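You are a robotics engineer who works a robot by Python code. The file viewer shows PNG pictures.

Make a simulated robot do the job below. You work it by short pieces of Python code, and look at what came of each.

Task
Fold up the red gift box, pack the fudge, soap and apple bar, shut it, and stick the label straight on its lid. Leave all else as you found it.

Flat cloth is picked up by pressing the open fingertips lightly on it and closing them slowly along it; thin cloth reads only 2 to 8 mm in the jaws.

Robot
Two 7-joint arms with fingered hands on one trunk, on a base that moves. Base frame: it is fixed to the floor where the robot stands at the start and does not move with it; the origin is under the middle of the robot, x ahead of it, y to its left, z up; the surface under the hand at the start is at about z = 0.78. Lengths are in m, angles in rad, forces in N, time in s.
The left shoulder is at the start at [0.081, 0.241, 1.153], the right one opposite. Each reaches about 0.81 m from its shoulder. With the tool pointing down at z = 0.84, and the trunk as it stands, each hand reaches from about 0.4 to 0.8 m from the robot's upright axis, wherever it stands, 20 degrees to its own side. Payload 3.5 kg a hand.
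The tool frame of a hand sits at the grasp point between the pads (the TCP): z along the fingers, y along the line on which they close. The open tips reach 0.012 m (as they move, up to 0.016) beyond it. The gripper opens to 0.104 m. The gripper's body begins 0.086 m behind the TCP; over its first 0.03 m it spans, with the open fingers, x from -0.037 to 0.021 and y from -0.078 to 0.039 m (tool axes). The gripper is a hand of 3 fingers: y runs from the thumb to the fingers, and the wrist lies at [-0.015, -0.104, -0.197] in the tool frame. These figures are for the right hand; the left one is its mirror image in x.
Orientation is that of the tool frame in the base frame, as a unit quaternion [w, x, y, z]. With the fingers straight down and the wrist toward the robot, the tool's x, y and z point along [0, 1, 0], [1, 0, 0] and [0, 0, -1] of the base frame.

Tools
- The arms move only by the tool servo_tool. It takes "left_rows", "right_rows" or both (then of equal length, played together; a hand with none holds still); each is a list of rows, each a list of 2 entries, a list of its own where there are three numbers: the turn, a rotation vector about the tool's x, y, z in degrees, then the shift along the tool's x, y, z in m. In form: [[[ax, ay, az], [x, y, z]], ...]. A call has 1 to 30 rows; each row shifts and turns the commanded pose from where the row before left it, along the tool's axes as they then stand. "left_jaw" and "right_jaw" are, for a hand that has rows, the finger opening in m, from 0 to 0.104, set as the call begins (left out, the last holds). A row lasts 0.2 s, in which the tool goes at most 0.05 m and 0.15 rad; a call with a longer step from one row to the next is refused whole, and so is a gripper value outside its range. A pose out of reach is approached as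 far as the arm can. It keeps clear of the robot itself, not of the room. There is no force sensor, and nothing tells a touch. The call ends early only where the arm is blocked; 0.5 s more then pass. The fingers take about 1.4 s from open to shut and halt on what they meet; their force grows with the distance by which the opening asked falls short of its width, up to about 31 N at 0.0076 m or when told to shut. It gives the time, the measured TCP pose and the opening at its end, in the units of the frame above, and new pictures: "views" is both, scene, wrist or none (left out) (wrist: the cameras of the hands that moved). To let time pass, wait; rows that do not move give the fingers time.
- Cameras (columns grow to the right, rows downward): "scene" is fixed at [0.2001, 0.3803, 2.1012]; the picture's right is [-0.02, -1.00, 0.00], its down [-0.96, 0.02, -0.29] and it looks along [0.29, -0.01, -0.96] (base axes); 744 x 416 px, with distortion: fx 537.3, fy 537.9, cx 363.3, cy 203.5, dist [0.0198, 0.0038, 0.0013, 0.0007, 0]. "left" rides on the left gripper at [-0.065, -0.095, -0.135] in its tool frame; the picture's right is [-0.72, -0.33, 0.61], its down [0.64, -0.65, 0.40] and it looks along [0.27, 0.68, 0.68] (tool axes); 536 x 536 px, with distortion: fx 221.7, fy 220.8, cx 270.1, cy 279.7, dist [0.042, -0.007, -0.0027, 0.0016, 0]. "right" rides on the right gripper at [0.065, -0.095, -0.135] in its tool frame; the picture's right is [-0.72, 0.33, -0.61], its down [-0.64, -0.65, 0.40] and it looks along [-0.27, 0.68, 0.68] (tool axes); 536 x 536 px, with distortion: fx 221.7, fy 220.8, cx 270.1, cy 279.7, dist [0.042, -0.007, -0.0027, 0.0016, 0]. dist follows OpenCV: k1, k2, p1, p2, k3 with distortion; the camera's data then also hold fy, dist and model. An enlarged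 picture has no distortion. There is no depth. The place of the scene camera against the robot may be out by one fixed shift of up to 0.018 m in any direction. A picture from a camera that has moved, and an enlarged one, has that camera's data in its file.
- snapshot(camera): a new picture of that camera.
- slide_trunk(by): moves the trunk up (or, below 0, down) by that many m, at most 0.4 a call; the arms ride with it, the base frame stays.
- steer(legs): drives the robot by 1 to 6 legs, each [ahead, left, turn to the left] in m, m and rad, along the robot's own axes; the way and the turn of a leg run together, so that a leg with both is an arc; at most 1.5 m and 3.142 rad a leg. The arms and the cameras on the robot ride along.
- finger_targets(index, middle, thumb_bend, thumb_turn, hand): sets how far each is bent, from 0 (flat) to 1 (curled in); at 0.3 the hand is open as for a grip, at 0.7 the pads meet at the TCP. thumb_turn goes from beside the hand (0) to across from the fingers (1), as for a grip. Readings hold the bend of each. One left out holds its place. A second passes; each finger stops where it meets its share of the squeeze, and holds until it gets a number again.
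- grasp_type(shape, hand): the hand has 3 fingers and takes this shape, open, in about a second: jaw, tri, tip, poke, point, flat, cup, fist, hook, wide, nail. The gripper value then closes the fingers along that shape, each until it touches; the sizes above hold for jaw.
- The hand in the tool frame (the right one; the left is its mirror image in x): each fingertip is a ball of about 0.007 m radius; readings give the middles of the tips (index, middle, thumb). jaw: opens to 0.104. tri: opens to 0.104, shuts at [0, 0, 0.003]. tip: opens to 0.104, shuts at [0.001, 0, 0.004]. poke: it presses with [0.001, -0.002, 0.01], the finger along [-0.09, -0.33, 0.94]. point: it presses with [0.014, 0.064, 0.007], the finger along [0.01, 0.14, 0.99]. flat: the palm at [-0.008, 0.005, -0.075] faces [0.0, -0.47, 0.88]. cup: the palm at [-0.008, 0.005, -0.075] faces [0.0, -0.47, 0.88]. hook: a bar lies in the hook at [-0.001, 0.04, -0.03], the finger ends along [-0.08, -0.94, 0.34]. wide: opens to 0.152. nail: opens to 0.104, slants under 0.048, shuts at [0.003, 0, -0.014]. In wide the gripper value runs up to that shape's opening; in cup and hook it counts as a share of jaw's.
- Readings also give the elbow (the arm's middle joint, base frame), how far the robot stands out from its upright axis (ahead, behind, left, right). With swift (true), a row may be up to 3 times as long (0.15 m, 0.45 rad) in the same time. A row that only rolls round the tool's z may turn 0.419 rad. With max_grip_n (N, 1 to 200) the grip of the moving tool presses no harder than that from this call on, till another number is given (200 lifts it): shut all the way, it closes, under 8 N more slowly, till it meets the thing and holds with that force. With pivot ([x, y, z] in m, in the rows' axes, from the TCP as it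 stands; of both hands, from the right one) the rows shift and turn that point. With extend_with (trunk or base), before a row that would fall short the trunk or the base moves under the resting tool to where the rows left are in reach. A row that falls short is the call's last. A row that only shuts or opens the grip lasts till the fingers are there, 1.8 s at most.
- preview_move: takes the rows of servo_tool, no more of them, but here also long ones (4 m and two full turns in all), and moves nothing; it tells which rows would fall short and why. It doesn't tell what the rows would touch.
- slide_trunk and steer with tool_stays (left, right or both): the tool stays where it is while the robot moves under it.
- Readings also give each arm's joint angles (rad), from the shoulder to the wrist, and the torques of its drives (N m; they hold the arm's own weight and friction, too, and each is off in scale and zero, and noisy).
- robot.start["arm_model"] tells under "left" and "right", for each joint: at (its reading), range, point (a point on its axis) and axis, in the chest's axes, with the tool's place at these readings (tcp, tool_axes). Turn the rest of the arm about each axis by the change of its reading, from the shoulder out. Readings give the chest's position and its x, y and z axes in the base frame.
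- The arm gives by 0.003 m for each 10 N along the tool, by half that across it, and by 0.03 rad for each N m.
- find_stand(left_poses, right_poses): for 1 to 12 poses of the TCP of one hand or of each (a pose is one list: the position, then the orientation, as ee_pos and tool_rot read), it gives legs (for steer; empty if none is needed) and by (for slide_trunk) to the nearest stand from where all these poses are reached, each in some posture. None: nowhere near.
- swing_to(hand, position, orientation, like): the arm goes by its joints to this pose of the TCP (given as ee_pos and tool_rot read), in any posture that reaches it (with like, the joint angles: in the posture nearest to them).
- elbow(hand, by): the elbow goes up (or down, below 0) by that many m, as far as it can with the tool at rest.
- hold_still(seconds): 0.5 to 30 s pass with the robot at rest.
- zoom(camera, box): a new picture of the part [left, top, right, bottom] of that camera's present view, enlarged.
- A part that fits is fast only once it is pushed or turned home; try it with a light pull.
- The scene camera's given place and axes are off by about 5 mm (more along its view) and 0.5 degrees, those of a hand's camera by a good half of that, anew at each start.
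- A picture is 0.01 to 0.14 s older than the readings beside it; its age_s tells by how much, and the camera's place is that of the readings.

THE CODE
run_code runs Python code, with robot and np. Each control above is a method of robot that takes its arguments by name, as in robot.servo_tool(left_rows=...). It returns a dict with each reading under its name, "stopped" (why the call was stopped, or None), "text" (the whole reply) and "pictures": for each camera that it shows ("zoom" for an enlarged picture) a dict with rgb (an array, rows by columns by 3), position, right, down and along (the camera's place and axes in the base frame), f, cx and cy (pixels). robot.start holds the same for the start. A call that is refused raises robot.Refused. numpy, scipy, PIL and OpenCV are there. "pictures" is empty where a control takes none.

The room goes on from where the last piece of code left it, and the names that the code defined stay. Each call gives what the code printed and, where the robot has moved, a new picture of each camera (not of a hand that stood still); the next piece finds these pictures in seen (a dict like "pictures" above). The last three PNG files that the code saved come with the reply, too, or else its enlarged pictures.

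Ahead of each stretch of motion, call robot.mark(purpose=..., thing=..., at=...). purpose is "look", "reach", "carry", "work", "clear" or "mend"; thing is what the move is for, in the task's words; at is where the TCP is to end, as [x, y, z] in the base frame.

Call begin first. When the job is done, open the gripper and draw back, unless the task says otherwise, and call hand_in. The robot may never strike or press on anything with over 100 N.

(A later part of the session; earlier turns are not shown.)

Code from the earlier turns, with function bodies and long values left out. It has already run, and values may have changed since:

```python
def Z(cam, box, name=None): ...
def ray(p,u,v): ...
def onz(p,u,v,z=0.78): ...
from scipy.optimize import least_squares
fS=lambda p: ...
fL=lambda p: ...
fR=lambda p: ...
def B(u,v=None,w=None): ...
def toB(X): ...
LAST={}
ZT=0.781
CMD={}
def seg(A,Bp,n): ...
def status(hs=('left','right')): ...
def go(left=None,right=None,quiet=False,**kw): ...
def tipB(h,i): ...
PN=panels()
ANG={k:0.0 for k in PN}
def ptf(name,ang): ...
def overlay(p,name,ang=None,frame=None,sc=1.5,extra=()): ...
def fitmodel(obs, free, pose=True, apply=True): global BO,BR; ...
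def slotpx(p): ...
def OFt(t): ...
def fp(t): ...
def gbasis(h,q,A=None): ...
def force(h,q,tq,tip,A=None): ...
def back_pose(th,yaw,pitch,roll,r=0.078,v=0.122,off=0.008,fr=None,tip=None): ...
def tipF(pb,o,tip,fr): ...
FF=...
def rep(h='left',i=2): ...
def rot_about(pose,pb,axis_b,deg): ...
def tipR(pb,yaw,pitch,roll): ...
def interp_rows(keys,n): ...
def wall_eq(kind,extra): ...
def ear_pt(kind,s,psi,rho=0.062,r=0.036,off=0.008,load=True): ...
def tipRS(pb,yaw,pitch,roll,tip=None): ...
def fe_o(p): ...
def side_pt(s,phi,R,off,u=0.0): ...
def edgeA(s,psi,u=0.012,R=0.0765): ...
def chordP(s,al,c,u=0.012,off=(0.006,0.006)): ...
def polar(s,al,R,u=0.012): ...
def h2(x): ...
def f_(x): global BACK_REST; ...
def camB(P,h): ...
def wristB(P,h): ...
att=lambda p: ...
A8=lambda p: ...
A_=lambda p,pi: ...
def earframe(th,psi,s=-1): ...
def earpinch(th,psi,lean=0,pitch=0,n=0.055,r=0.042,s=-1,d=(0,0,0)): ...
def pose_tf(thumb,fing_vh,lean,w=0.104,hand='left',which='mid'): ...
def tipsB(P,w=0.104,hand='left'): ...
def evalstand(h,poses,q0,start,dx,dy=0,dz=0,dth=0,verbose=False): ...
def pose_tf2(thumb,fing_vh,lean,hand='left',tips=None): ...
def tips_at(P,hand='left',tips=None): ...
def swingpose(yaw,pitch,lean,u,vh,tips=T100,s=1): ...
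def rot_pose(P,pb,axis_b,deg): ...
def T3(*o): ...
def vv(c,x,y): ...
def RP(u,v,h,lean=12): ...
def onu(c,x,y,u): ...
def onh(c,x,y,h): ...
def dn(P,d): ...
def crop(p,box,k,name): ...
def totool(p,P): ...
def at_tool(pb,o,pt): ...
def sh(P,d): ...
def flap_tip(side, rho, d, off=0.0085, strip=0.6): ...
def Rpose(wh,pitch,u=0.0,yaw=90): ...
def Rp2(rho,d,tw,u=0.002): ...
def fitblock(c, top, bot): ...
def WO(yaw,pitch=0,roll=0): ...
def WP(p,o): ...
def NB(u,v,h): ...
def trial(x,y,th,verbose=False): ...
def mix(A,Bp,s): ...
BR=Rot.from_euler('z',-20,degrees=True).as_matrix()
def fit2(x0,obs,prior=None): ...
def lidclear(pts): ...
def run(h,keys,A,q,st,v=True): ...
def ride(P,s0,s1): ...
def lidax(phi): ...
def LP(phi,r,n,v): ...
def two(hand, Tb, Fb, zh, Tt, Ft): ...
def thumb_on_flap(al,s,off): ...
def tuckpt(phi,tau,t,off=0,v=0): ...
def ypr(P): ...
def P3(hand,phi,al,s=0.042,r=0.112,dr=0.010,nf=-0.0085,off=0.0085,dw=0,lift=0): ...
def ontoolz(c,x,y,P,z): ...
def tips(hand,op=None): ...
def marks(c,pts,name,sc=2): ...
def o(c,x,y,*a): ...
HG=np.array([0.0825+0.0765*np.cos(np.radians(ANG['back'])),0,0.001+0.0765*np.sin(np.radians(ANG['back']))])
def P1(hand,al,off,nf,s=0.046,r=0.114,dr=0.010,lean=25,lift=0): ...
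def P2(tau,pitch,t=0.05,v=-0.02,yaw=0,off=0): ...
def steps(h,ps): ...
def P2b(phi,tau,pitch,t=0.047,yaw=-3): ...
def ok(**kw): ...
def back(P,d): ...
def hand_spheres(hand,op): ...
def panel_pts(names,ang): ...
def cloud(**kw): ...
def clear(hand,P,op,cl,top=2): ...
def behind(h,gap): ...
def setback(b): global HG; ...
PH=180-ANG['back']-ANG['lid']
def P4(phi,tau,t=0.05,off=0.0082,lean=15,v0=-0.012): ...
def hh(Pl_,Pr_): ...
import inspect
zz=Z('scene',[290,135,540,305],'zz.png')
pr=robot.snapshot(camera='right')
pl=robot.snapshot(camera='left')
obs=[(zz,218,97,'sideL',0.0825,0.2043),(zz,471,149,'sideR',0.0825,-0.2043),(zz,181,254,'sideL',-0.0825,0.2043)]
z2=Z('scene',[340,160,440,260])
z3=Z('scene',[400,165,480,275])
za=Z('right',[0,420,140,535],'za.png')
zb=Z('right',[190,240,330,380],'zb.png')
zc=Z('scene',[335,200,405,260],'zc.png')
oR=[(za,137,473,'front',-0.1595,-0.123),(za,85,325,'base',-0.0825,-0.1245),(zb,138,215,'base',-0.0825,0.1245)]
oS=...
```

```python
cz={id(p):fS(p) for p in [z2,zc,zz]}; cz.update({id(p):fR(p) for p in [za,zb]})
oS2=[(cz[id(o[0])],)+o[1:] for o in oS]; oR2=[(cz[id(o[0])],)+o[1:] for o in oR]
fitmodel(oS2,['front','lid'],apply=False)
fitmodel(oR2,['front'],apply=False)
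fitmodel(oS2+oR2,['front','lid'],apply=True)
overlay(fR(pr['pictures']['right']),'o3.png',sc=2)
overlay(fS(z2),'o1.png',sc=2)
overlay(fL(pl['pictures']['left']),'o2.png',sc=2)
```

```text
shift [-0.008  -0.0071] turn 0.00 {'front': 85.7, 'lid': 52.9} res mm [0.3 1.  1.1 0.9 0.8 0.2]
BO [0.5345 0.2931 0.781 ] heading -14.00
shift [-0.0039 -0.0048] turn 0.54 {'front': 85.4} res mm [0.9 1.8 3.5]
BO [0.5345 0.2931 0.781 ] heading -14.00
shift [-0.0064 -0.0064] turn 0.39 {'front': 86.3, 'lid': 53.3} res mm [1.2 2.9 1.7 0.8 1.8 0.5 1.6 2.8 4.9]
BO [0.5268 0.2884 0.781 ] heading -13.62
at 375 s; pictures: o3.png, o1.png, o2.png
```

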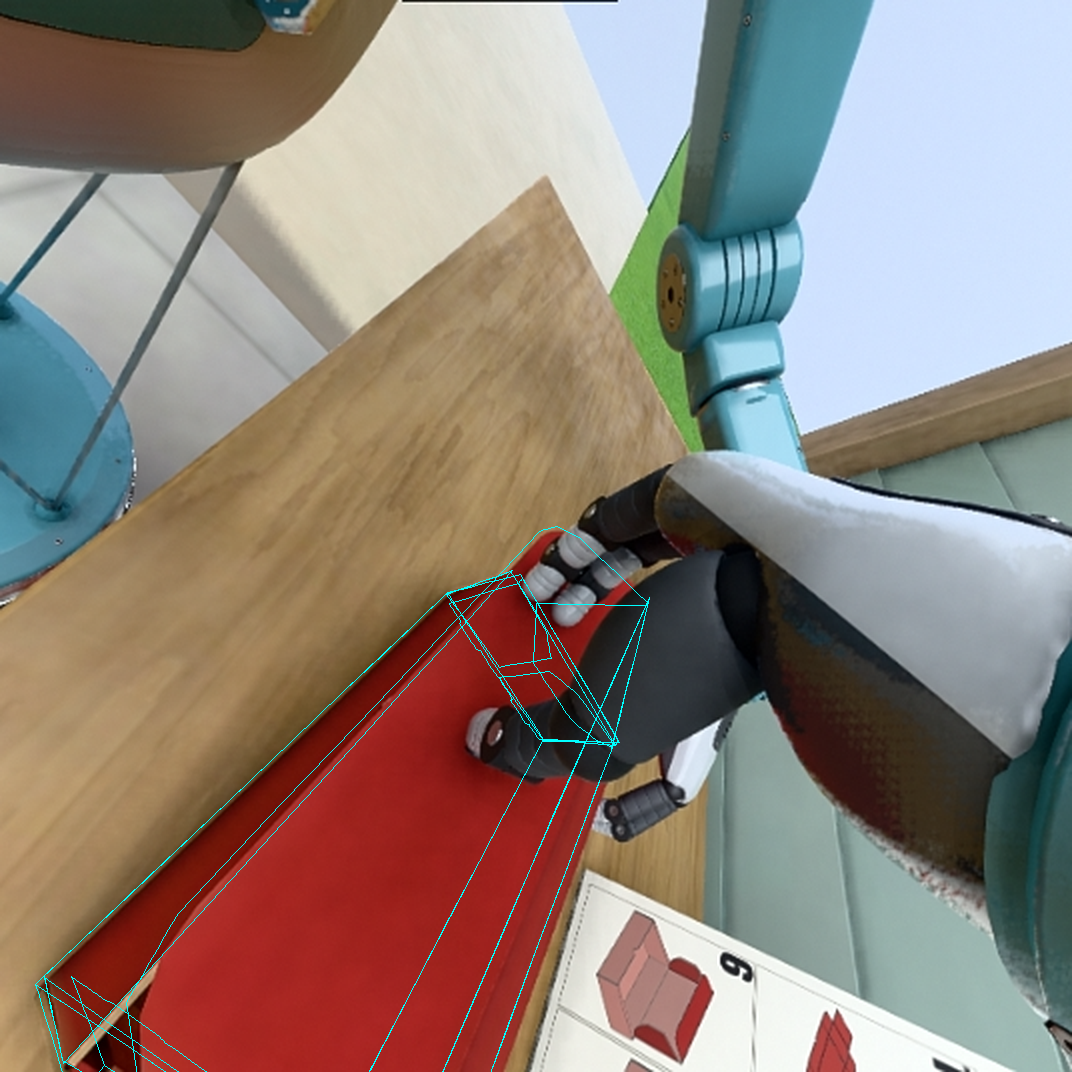

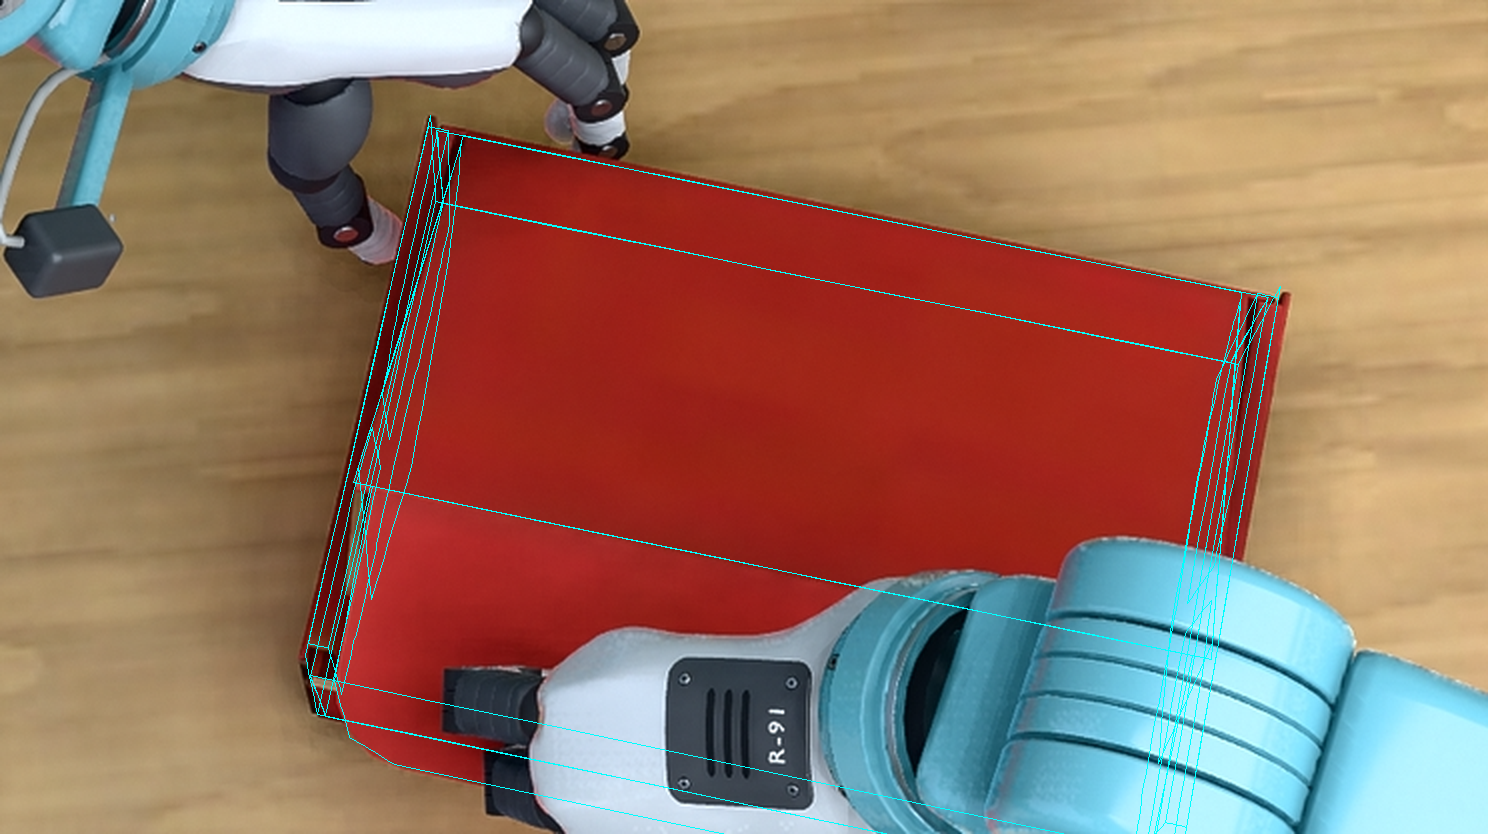

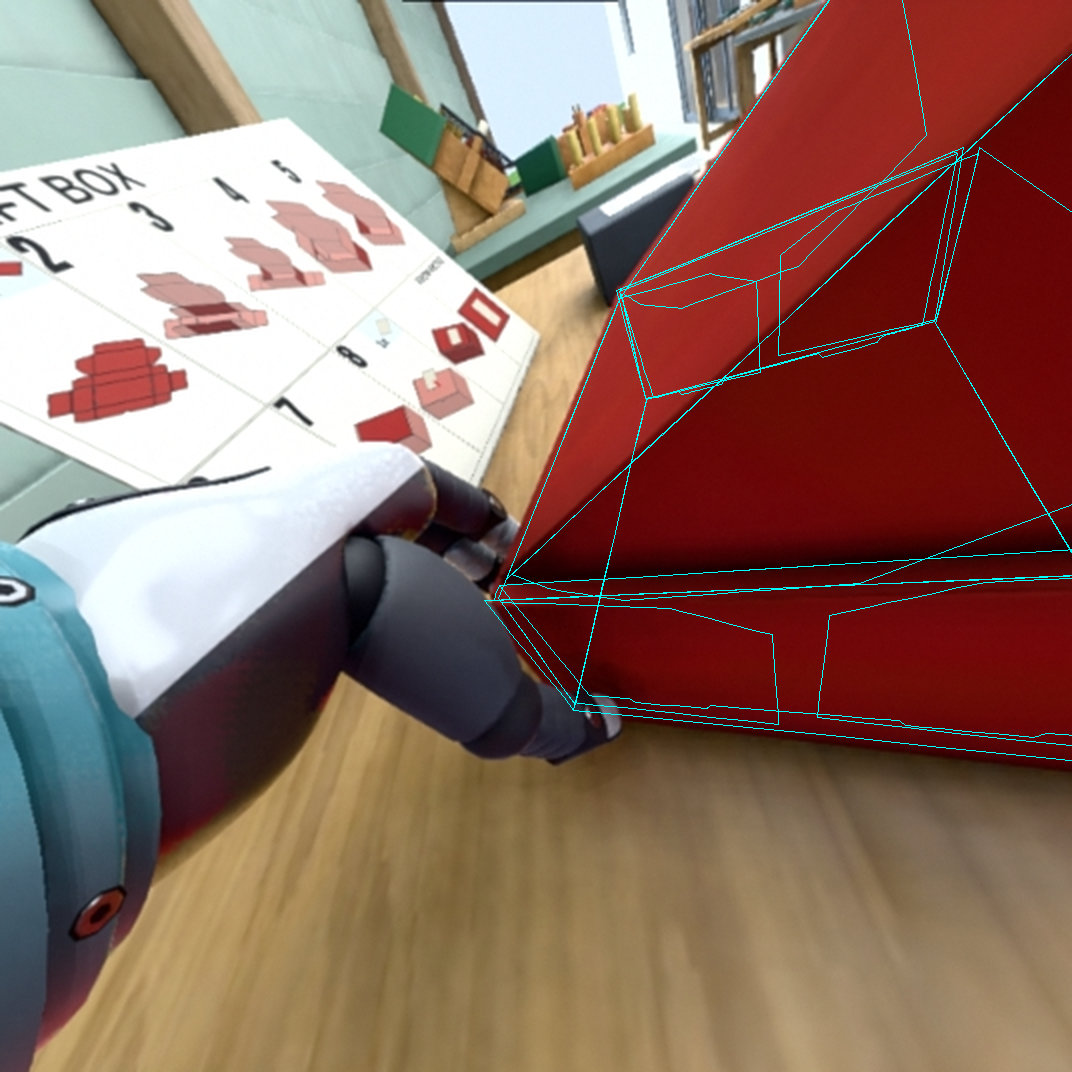

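```python
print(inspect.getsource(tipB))
print([k for k in LAST.keys()])
print(tipB('left')); print(tipB('right'))
PH=180-ANG['back']-ANG['lid']; print(PH)
for phi,tau in [(PH,58),(34,70),(34,85),(33,98),(29,107),(26,107),(24,107),(22,104),(20,102),(15,97),(10,92),(5,90)]:
    print(phi,tau,'tip',tuckpt(phi,tau,0.072).round(4),'crease',tuckpt(phi,tau,0).round(4),'contact',tuckpt(phi,tau,0.05,0.0082).round(4))
print(ypr(CMD['left']),toB(CMD['left'][0]))
```

```text
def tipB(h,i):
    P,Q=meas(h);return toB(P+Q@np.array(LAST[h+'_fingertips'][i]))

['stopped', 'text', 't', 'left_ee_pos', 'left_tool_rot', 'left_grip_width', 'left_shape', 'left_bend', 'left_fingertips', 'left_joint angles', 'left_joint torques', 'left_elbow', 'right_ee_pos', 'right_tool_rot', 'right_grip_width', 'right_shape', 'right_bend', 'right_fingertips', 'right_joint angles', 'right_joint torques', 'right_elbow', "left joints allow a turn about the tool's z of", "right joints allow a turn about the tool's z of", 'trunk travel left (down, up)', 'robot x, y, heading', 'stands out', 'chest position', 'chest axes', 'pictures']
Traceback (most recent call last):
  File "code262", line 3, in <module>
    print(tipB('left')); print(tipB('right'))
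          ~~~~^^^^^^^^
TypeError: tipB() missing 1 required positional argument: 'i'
at 375 s; pictures: none, as the robot has not moved
```

```python
for h in ('left','right'): print(h,[tipB(h,i).round(4) for i in range(3)])
PH=180-ANG['back']-ANG['lid']; print(PH)
for phi,tau in [(PH,58),(34,70),(34,85),(33,98),(29,107),(26,107),(24,107),(22,104),(20,102),(15,97),(10,92),(5,90)]:
    print(phi,tau,'tip',tuckpt(phi,tau,0.072).round(4),'crease',tuckpt(phi,tau,0).round(4),'contact',tuckpt(phi,tau,0.05,0.0082).round(4))
print(ypr(CMD['left']),toB(CMD['left'][0]))
```

```text
left [array([0.0931, 0.084 , 0.0397]), array([0.1069, 0.0927, 0.0349]), array([0.0616, 0.1405, 0.0294])]
right [array([-0.1093,  0.0479,  0.1561]), array([-0.0931,  0.0505,  0.1605]), array([-0.0914, -0.0151,  0.1588])]
34.281598702125315
34.281598702125315 58 tip [-0.1186  0.      0.1384] crease [-0.0527  0.      0.1674] contact [-0.1018  0.      0.1548]
34 70 tip [-0.1114  0.      0.1244] crease [-0.0532  0.      0.1667] contact [-0.0984  0.      0.144 ]
34 85 tip [-0.0985  0.      0.1108] crease [-0.0532  0.      0.1667] contact [-0.091  0.     0.133]
33 98 tip [-0.0851  0.      0.0992] crease [-0.0547  0.      0.1644] contact [-0.0833  0.      0.1226]
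29 107 tip [-0.0754  0.      0.0844] crease [-0.0604  0.      0.1549] contact [-0.0788  0.      0.1077]
26 107 tip [-0.0756  0.      0.0763] crease [-0.0643  0.      0.1474] contact [-0.0802  0.      0.0993]
24 107 tip [-0.0754  0.      0.0709] crease [-0.0666  0.      0.1424] contact [-0.0809  0.      0.0938]
22 104 tip [-0.0788  0.      0.066 ] crease [-0.0688  0.      0.1373] contact [-0.0839  0.      0.0889]
20 102 tip [-0.0808  0.      0.0608] crease [-0.0708  0.      0.1321] contact [-0.0859  0.      0.0837]
15 97 tip [-0.085   0.      0.0475] crease [-0.075   0.      0.1188] contact [-0.0901  0.      0.0704]
10 92 tip [-0.088   0.      0.0339] crease [-0.078   0.      0.1052] contact [-0.0931  0.      0.0568]
5 90 tip [-0.0861  0.      0.0196] crease [-0.0798  0.      0.0913] contact [-0.0924  0.      0.0423]
[-56.   8. -17.] [0.0815 0.1116 0.0376]
at 375 s; pictures: none, as the robot has not moved
```

```python
def tt(phi,tau): return 0.039-0.007*np.radians((tau-phi)-24)
def P5(phi,tau,du=0,dh=0):
    P=P4(phi,tau,tt(phi,tau),v0=-0.015); return (P[0]+np.array([du,0,dh])@BR.T,P[1])
print(toB(P5(PH,58)[0]),toB(CMD['right'][0]),ypr(P5(PH,58)),ypr(CMD['right']))
L4=(CMD['left'][0]+np.array([-0.0055,-0.003,0.02])@BR.T,CMD['left'][1])
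pl_=seg(CMD['left'],L4,2) if True else None
pr_=[CMD['right']]+[P5(34.3,64),P5(34.3,72),P5(34.3,80),P5(34.3,88),P5(34.3,95),P5(34,101)]
pl_=pl_+[L4]*(len(pr_)-len(pl_))
assert ok(left=pl_,right=pr_)
robot.mark(purpose='work',thing='red gift box lid tuck flap',at=list(map(float,pr_[-1][0])))
go(left=pl_,right=pr_)
for h in ('left','right'): print(h,[tipB(h,i).round(4) for i in range(3)])
zz=fS(Z('scene',[340,160,440,260])); overlay(zz,'o1.png',ang={**ANG,'tuck':101},sc=2)
pr=fR(robot.snapshot(camera='right')['pictures']['right']); overlay(pr,'o3.png',ang={**ANG,'tuck':101},sc=2)
```

```text
[-0.0979  0.017   0.1611] [-0.0983  0.0161  0.1625] [100.  -2. -15.] [101.  -2. -15.]
left B [0.0754 0.1108 0.059 ] err [-0.0006  0.0022  0.0014] rot 0.2 grip 0.0503 jaw q [1.037, 0.546, -0.862, 1.319, 1.524, -1.058, -0.438] tq [12.19, 1.2, 4.27, 3.2, 0.84, -0.14, 0.03]
right B [-0.0829  0.0195  0.1416] err [-0.0028  0.0025  0.0008] rot 0.2 grip 0.0502 jaw q [1.382, 0.49, -1.293, 2.007, 1.328, -1.133, -0.435] tq [11.32, -0.16, 5.33, 0.83, -0.7, 0.73, -0.2]
left [array([0.088 , 0.0807, 0.0602]), array([0.102 , 0.0901, 0.0566]), array([0.0561, 0.138 , 0.051 ])]
right [array([-0.0926,  0.0504,  0.1355]), array([-0.0763,  0.0527,  0.1398]), array([-0.0782, -0.0135,  0.1392])]
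at 377 s; pictures: scene, right, left, o1.png, o3.png
```

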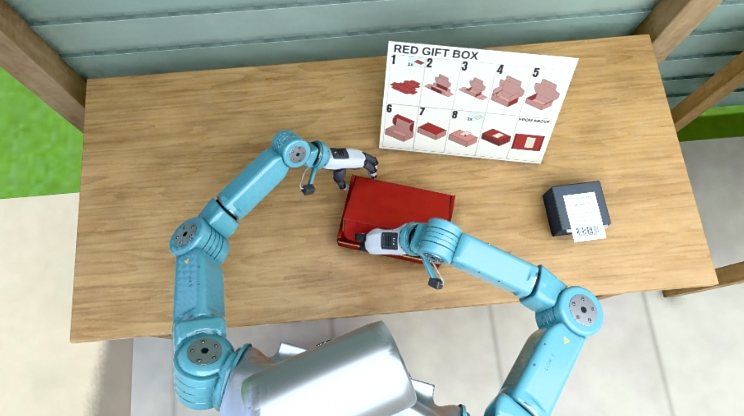

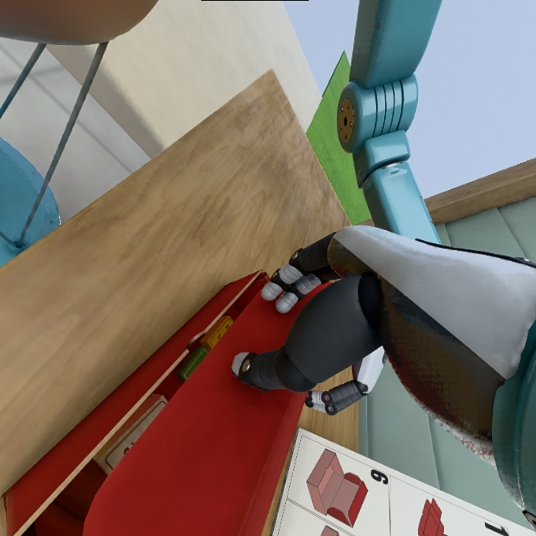

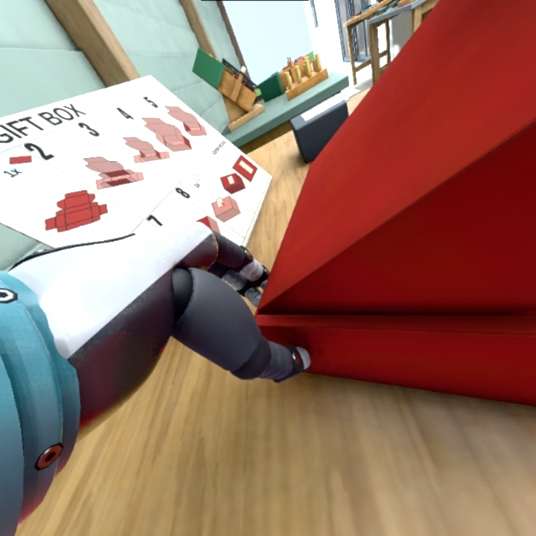

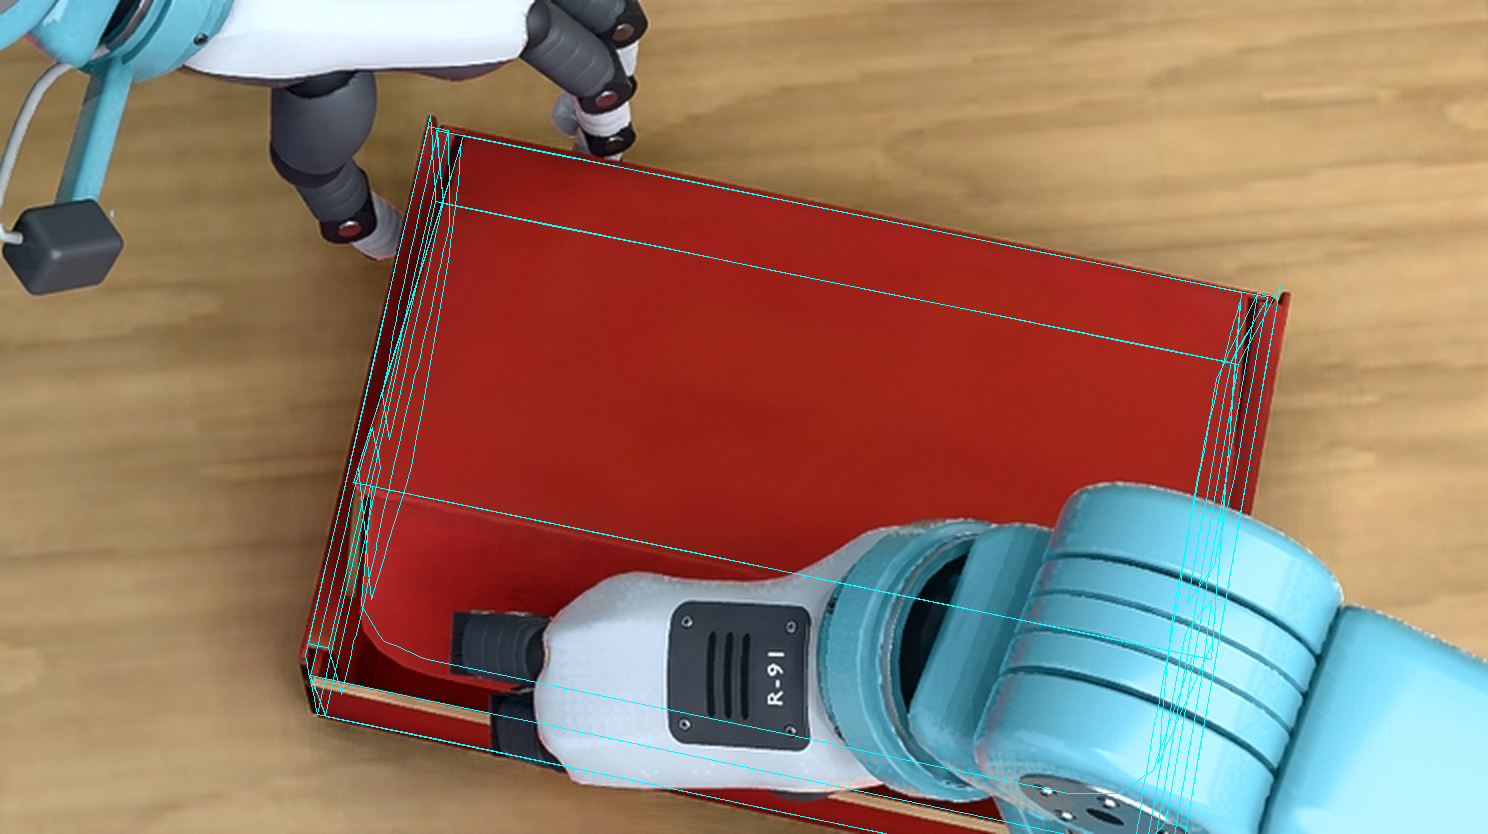

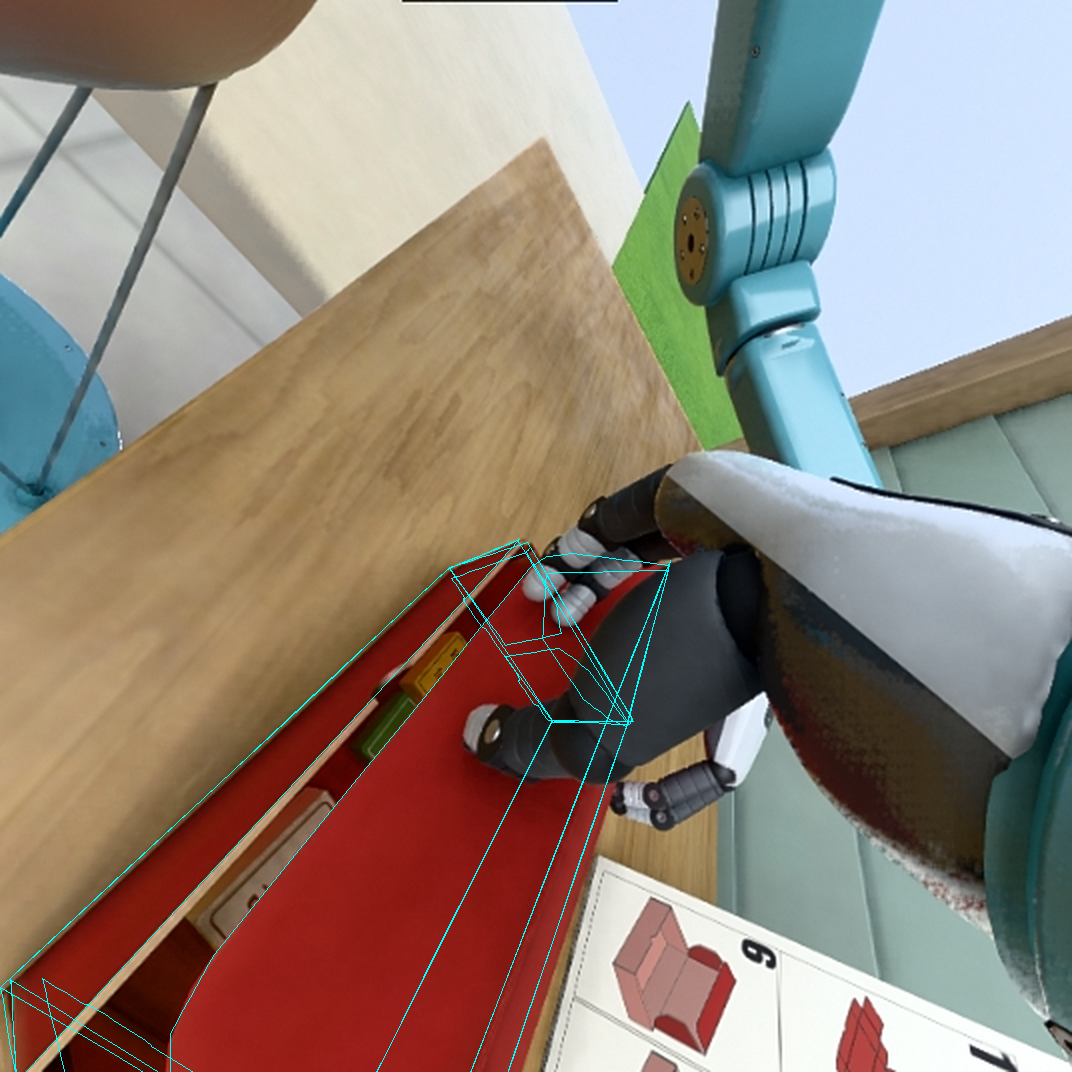

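```python
pr_=[P5(32,105,0.001),P5(29.5,108,0.002),P5(27,108,0.002),P5(24.5,106,0.002),P5(22,104,0.002)]
assert ok(right=pr_)
robot.mark(purpose='work',thing='red gift box lid tuck flap',at=list(map(float,pr_[-1][0])))
go(right=pr_)
for h in ('right',): print(h,[tipB(h,i).round(4) for i in range(3)])
A2={**ANG,'tuck':103,'lid':180-ANG['back']-22}
zz=fS(Z('scene',[340,160,440,260])); overlay(zz,'o1.png',ang=A2,sc=2)
pr=fR(robot.snapshot(camera='right')['pictures']['right']); overlay(pr,'o3.png',ang=A2,sc=2)
```

```text
right B [-0.0877  0.0204  0.1106] err [-0.0021  0.0034  0.0019] rot 0.1 grip 0.0495 jaw q [1.316, 0.501, -1.332, 2.009, 1.257, -1.086, -0.45] tq [11.77, 1.04, 5.8, 1.57, -0.24, 0.45, -0.13]
right [array([-0.0974,  0.0513,  0.1045]), array([-0.0812,  0.0536,  0.1089]), array([-0.0808, -0.0113,  0.1089])]
at 379 s; pictures: scene, right, o1.png, o3.png
```

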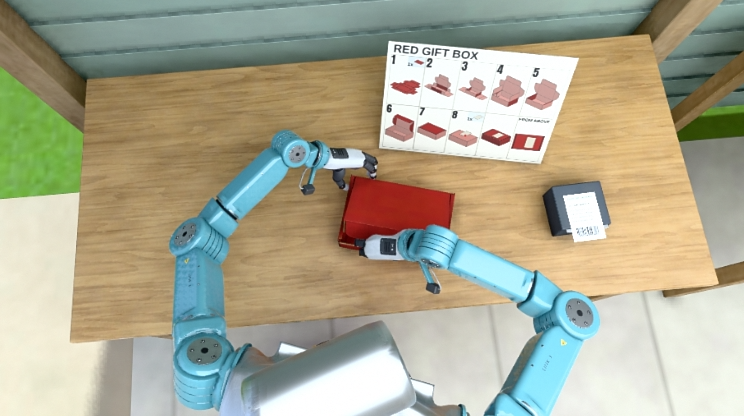

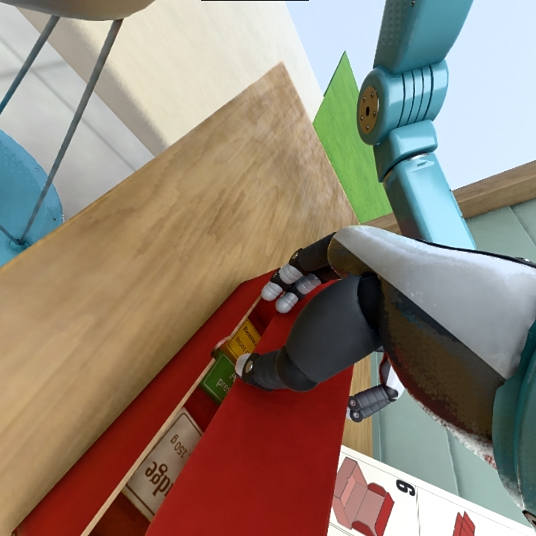

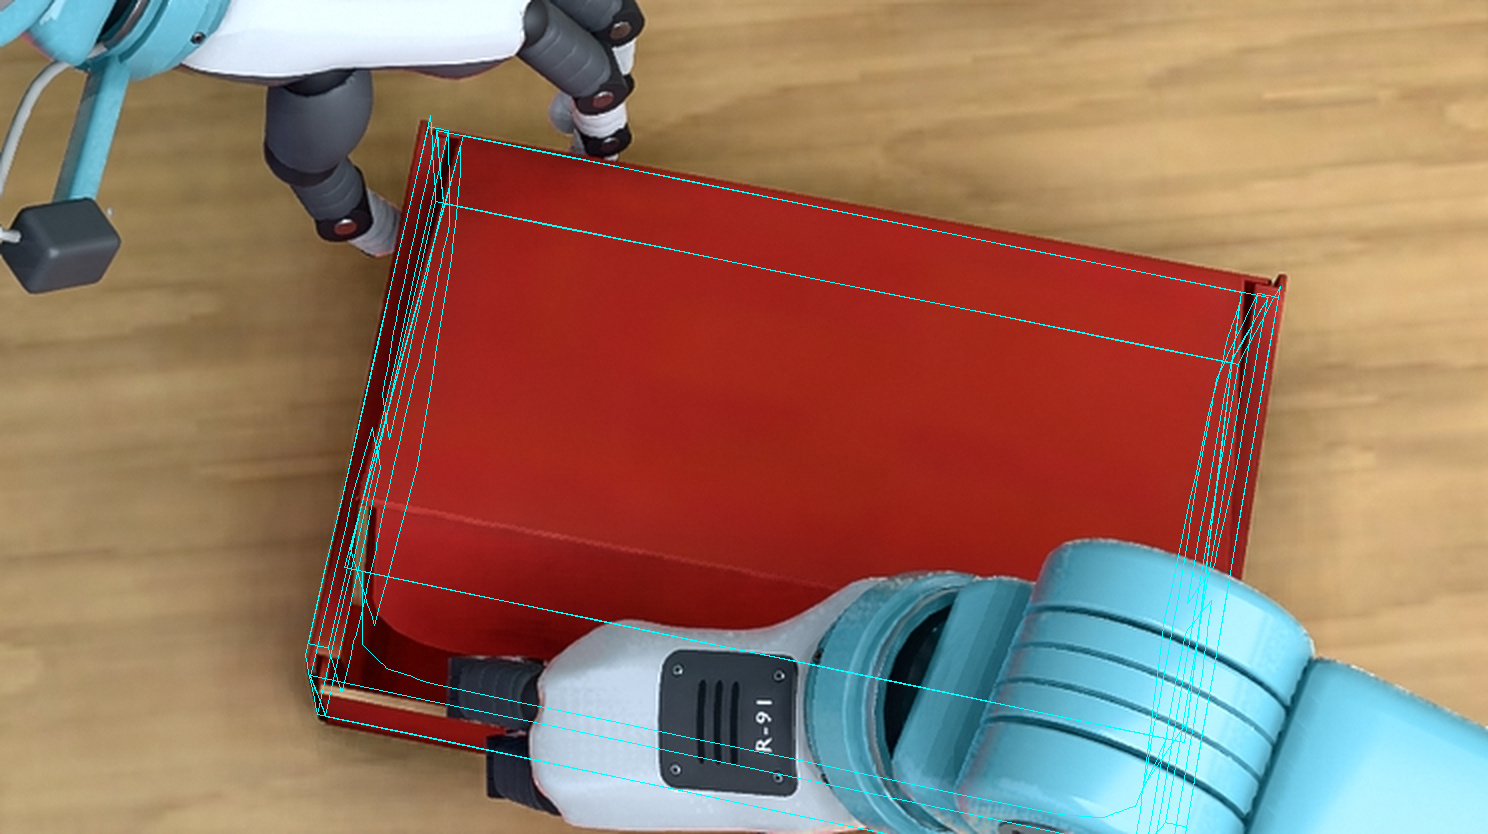

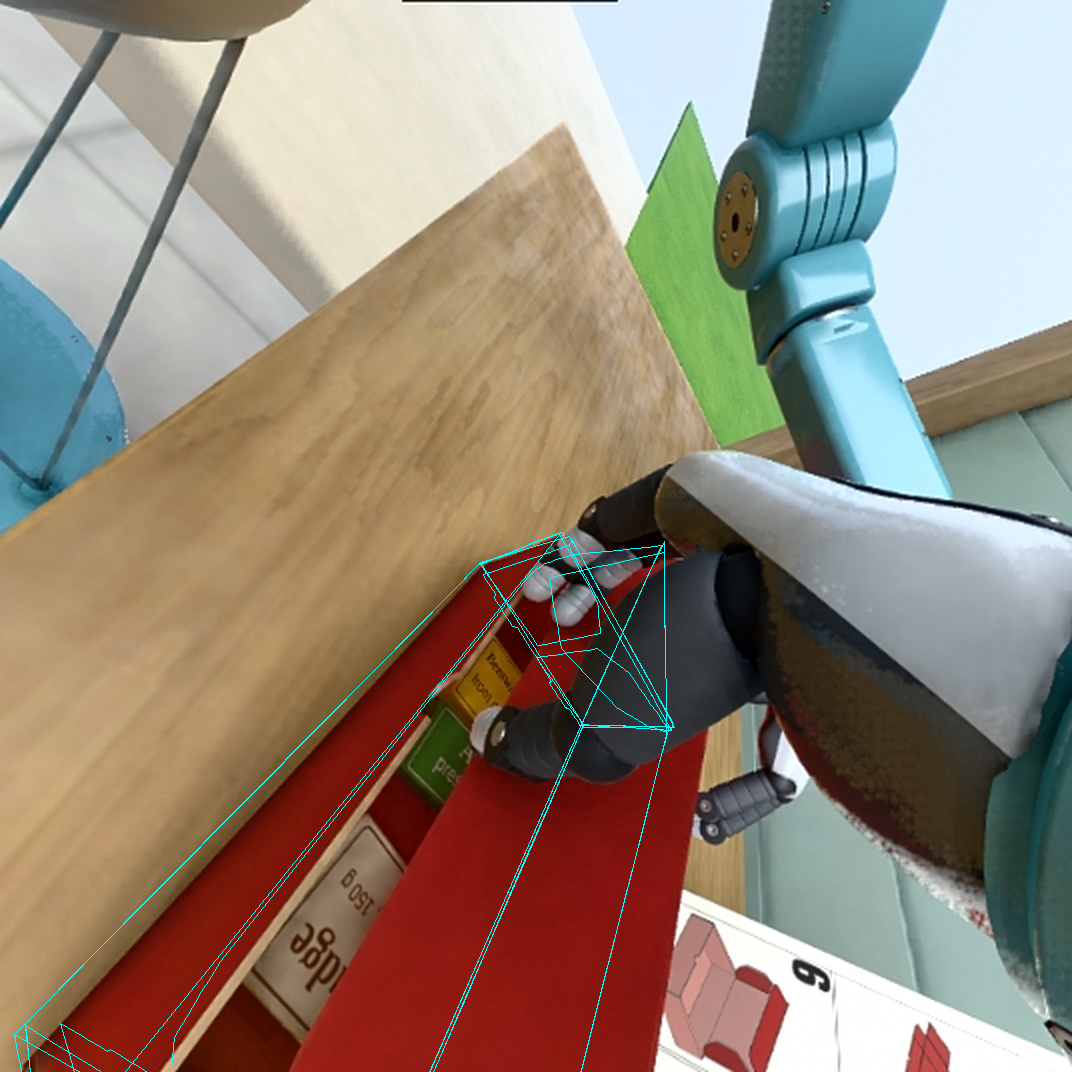

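```python
zc=fS(Z('scene',[335,200,405,260],'zc.png'))
pl=fL(robot.snapshot(camera='left')['pictures']['left']); overlay(pl,'o2.png',ang={**ANG,'lid':55,'tuck':110},sc=2)
zd=fS(Z('scene',[420,185,470,245],'zd.png'))
```

```text
at 379 s; pictures: zc.png, o2.png, zd.png
```

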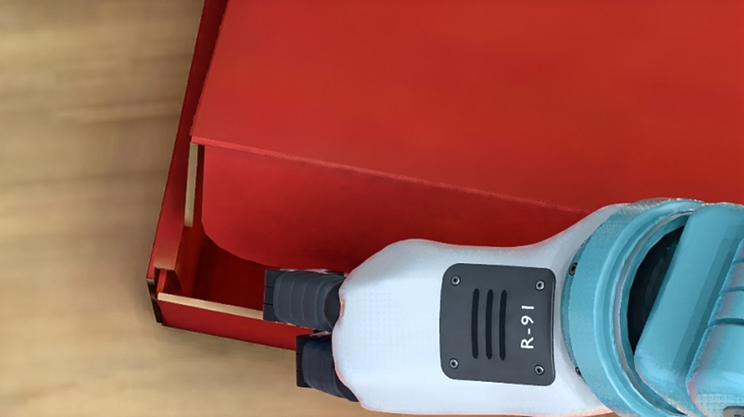

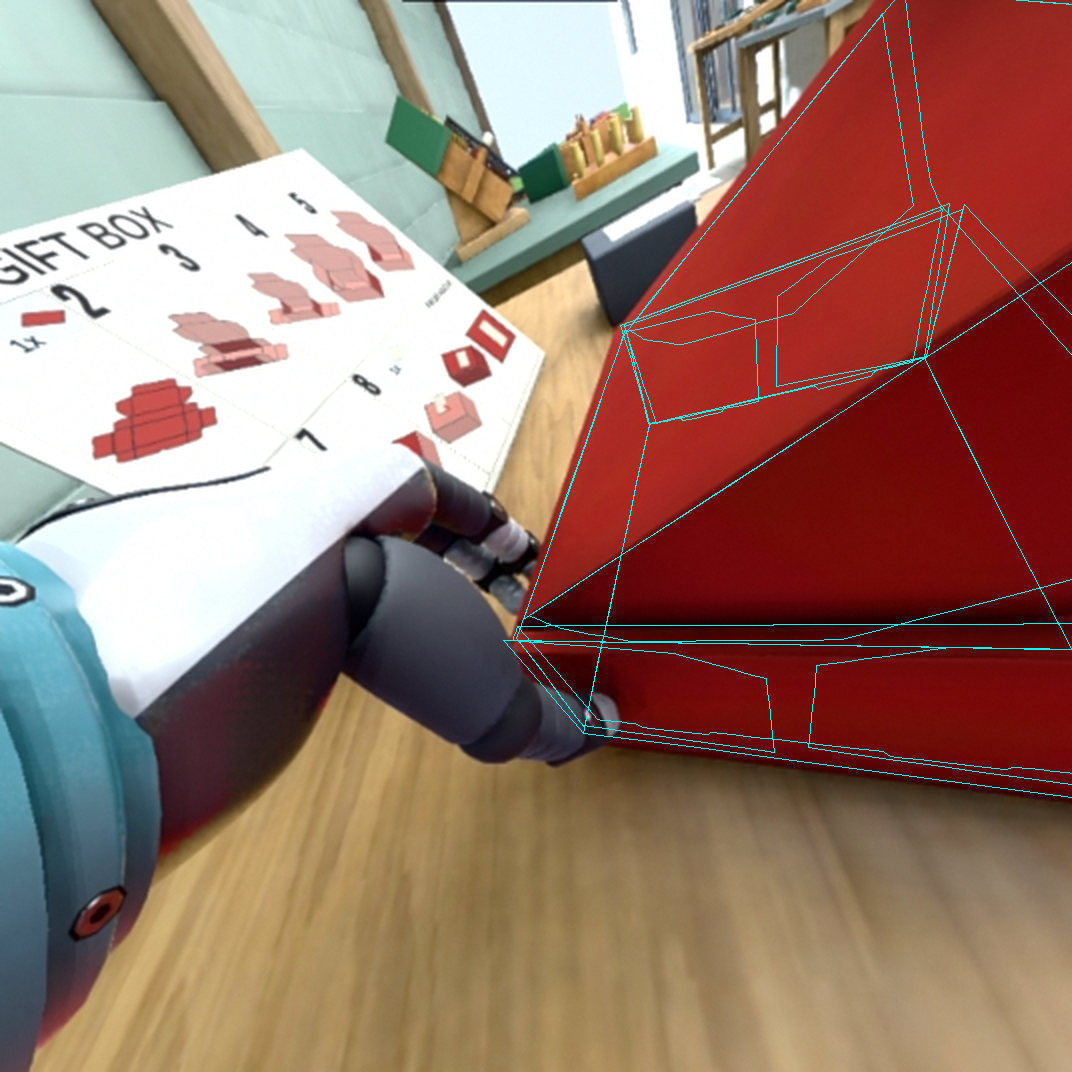

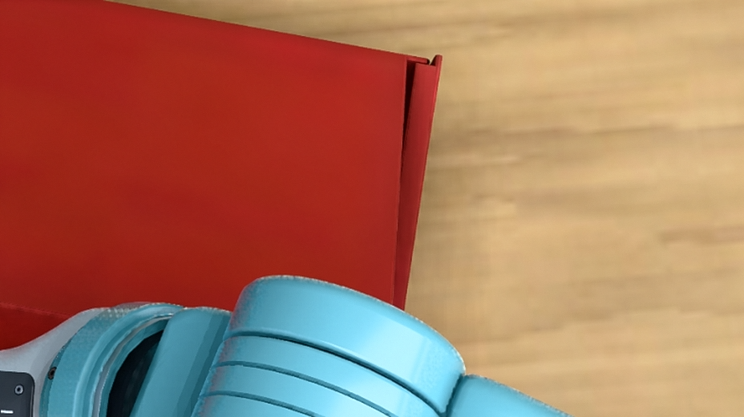

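```python
za=fR(Z('right',[0,420,140,535],'za.png'))
zb=fR(Z('right',[190,240,330,380],'zb.png'))
oS=[(zz,424/2,121/2,'sideL',0.0825,0.2043),(zd,438,56,'sideR',0.0825,-0.2043),(zc,149,278,'sideL',-0.0825,0.2043),(zc,159,324,'base',-0.0825,0.1255),(zc,158,296,'front',-0.1595,0.123),(zc,191,137,'lid',0.3187,0.115),(zd,408,56,'lid',0.159,-0.115)]
fitmodel(oS,['front','lid','back'],apply=False)
status()
```

```text
shift [ 0.0002 -0.0011] turn 1.14 {'front': 85.6, 'lid': 57.4, 'back': 90.4} res mm [0.9 0.8 1.1 0.9 0.8 0.  1.2]
BO [0.5268 0.2884 0.781 ] heading -13.62
left B [0.0742 0.1111 0.0579] err [-0.0018  0.0025  0.0003] rot 0.2 grip 0.0494 jaw q [1.037, 0.548, -0.86, 1.319, 1.524, -1.059, -0.438] tq [11.82, 1.02, 3.92, 3.56, 1.03, -0.05, 0.05]
right B [-0.0877  0.0204  0.1106] err [-0.0021  0.0034  0.0019] rot 0.1 grip 0.0495 jaw q [1.316, 0.501, -1.332, 2.009, 1.257, -1.086, -0.45] tq [11.77, 1.04, 5.8, 1.57, -0.24, 0.45, -0.13]
at 379 s; pictures: za.png, zb.png
```

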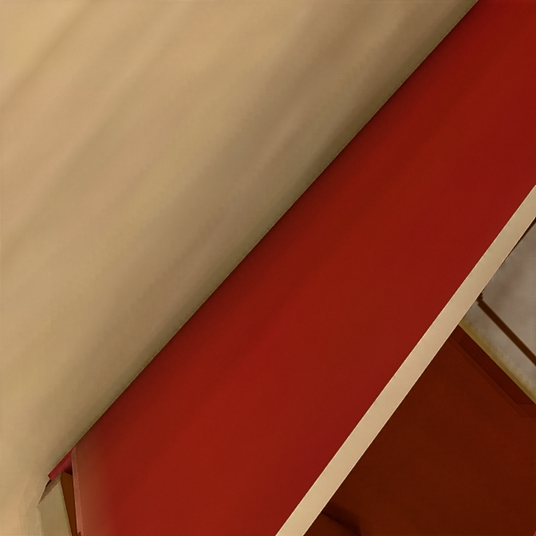

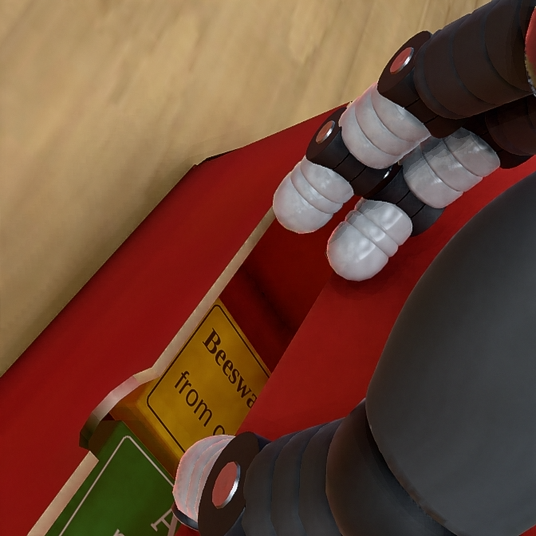

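```python
oR=[(za,62,462,'base',-0.0825,-0.1245),(zb,197,163,'base',-0.0825,0.1245)]
fitmodel(oS+oR,['front','lid','back'],apply=True)
setback(ANG['back']); PH=180-ANG['back']-ANG['lid']; print(PH,HG)
def fit_tau(c,x,y):
    o,d=ray(c,x,y)
    def f(z):
        X=B(tuckpt(PH,z[0],0.072,0.001,z[1])); e=(X-o)-d*((X-o)@d); return e*1000
    s=least_squares(f,[105,0.0],x_scale=[1,0.001]); return s.x,tuckpt(PH,s.x[0],0.072)
for c,x,y in [(zb,325,290),(zb,240,425),(pr,296/2,1070/2)]: print(fit_tau(c,x,y))
cr=tuckpt(PH,100,0); print('crease',cr)
for i in range(3):
    T=tipB('right',i); d=T-cr; D=np.hypot(d[0],d[2]); print(T.round(4),'t',np.sqrt(D*D-0.0082**2),'tau',PH+np.degrees(np.arctan2(-d[2],-d[0])+np.arcsin(0.0082/D)))
print([tipB('left',i).round(4) for i in range(3)])
```

```text
shift [ 0.0021 -0.0008] turn 1.34 {'front': 84.6, 'lid': 55.3, 'back': 92.1} res mm [1.2 2.  2.3 1.6 0.8 0.2 1.7 3.5 4.7]
BO [0.5286 0.2872 0.781 ] heading -12.28
32.54454997522313 [0.0797 0.     0.0774]
(array([114.107 ,   0.0567]), array([-0.0655,  0.    ,  0.0921]))
(array([113.1551,   0.0123]), array([-0.0667,  0.    ,  0.0923]))
(array([115.6867,  -0.0928]), array([-0.0635,  0.    ,  0.0919]))
crease [-0.055   0.      0.1634]
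[-0.0982  0.0545  0.1045] t 0.07256930918198402 tau 92.63851654887463
[-0.0819  0.0564  0.1089] t 0.060191102350816955 tau 103.94839842768516
[-0.0831 -0.0085  0.1089] t 0.06071391743067146 tau 102.91564292650438
[array([0.0856, 0.0792, 0.0604]), array([0.1009, 0.0888, 0.0556]), array([0.0569, 0.1372, 0.0502])]
at 379 s; pictures: none, as the robot has not moved
```

```python
print(fit_tau(zc,262,263),fit_tau(zz,448/2,650/2))
ze=fS(Z('scene',[345,225,385,260]))
for tau in (104,112):
    overlay(ze,'t%d.png'%tau,ang={**ANG,'tuck':tau},sc=1.5)
overlay(zb,'o3.png',ang={**ANG,'tuck':108},sc=1.5,extra=[B(tipB('right',i)) for i in range(3)])
```

```text
(array([106.555 ,   0.0889]), array([-0.0748,  0.    ,  0.0941])) (array([106.4145,   0.088 ]), array([-0.075 ,  0.    ,  0.0942]))
at 379 s; pictures: t104.png, t112.png, o3.png
```

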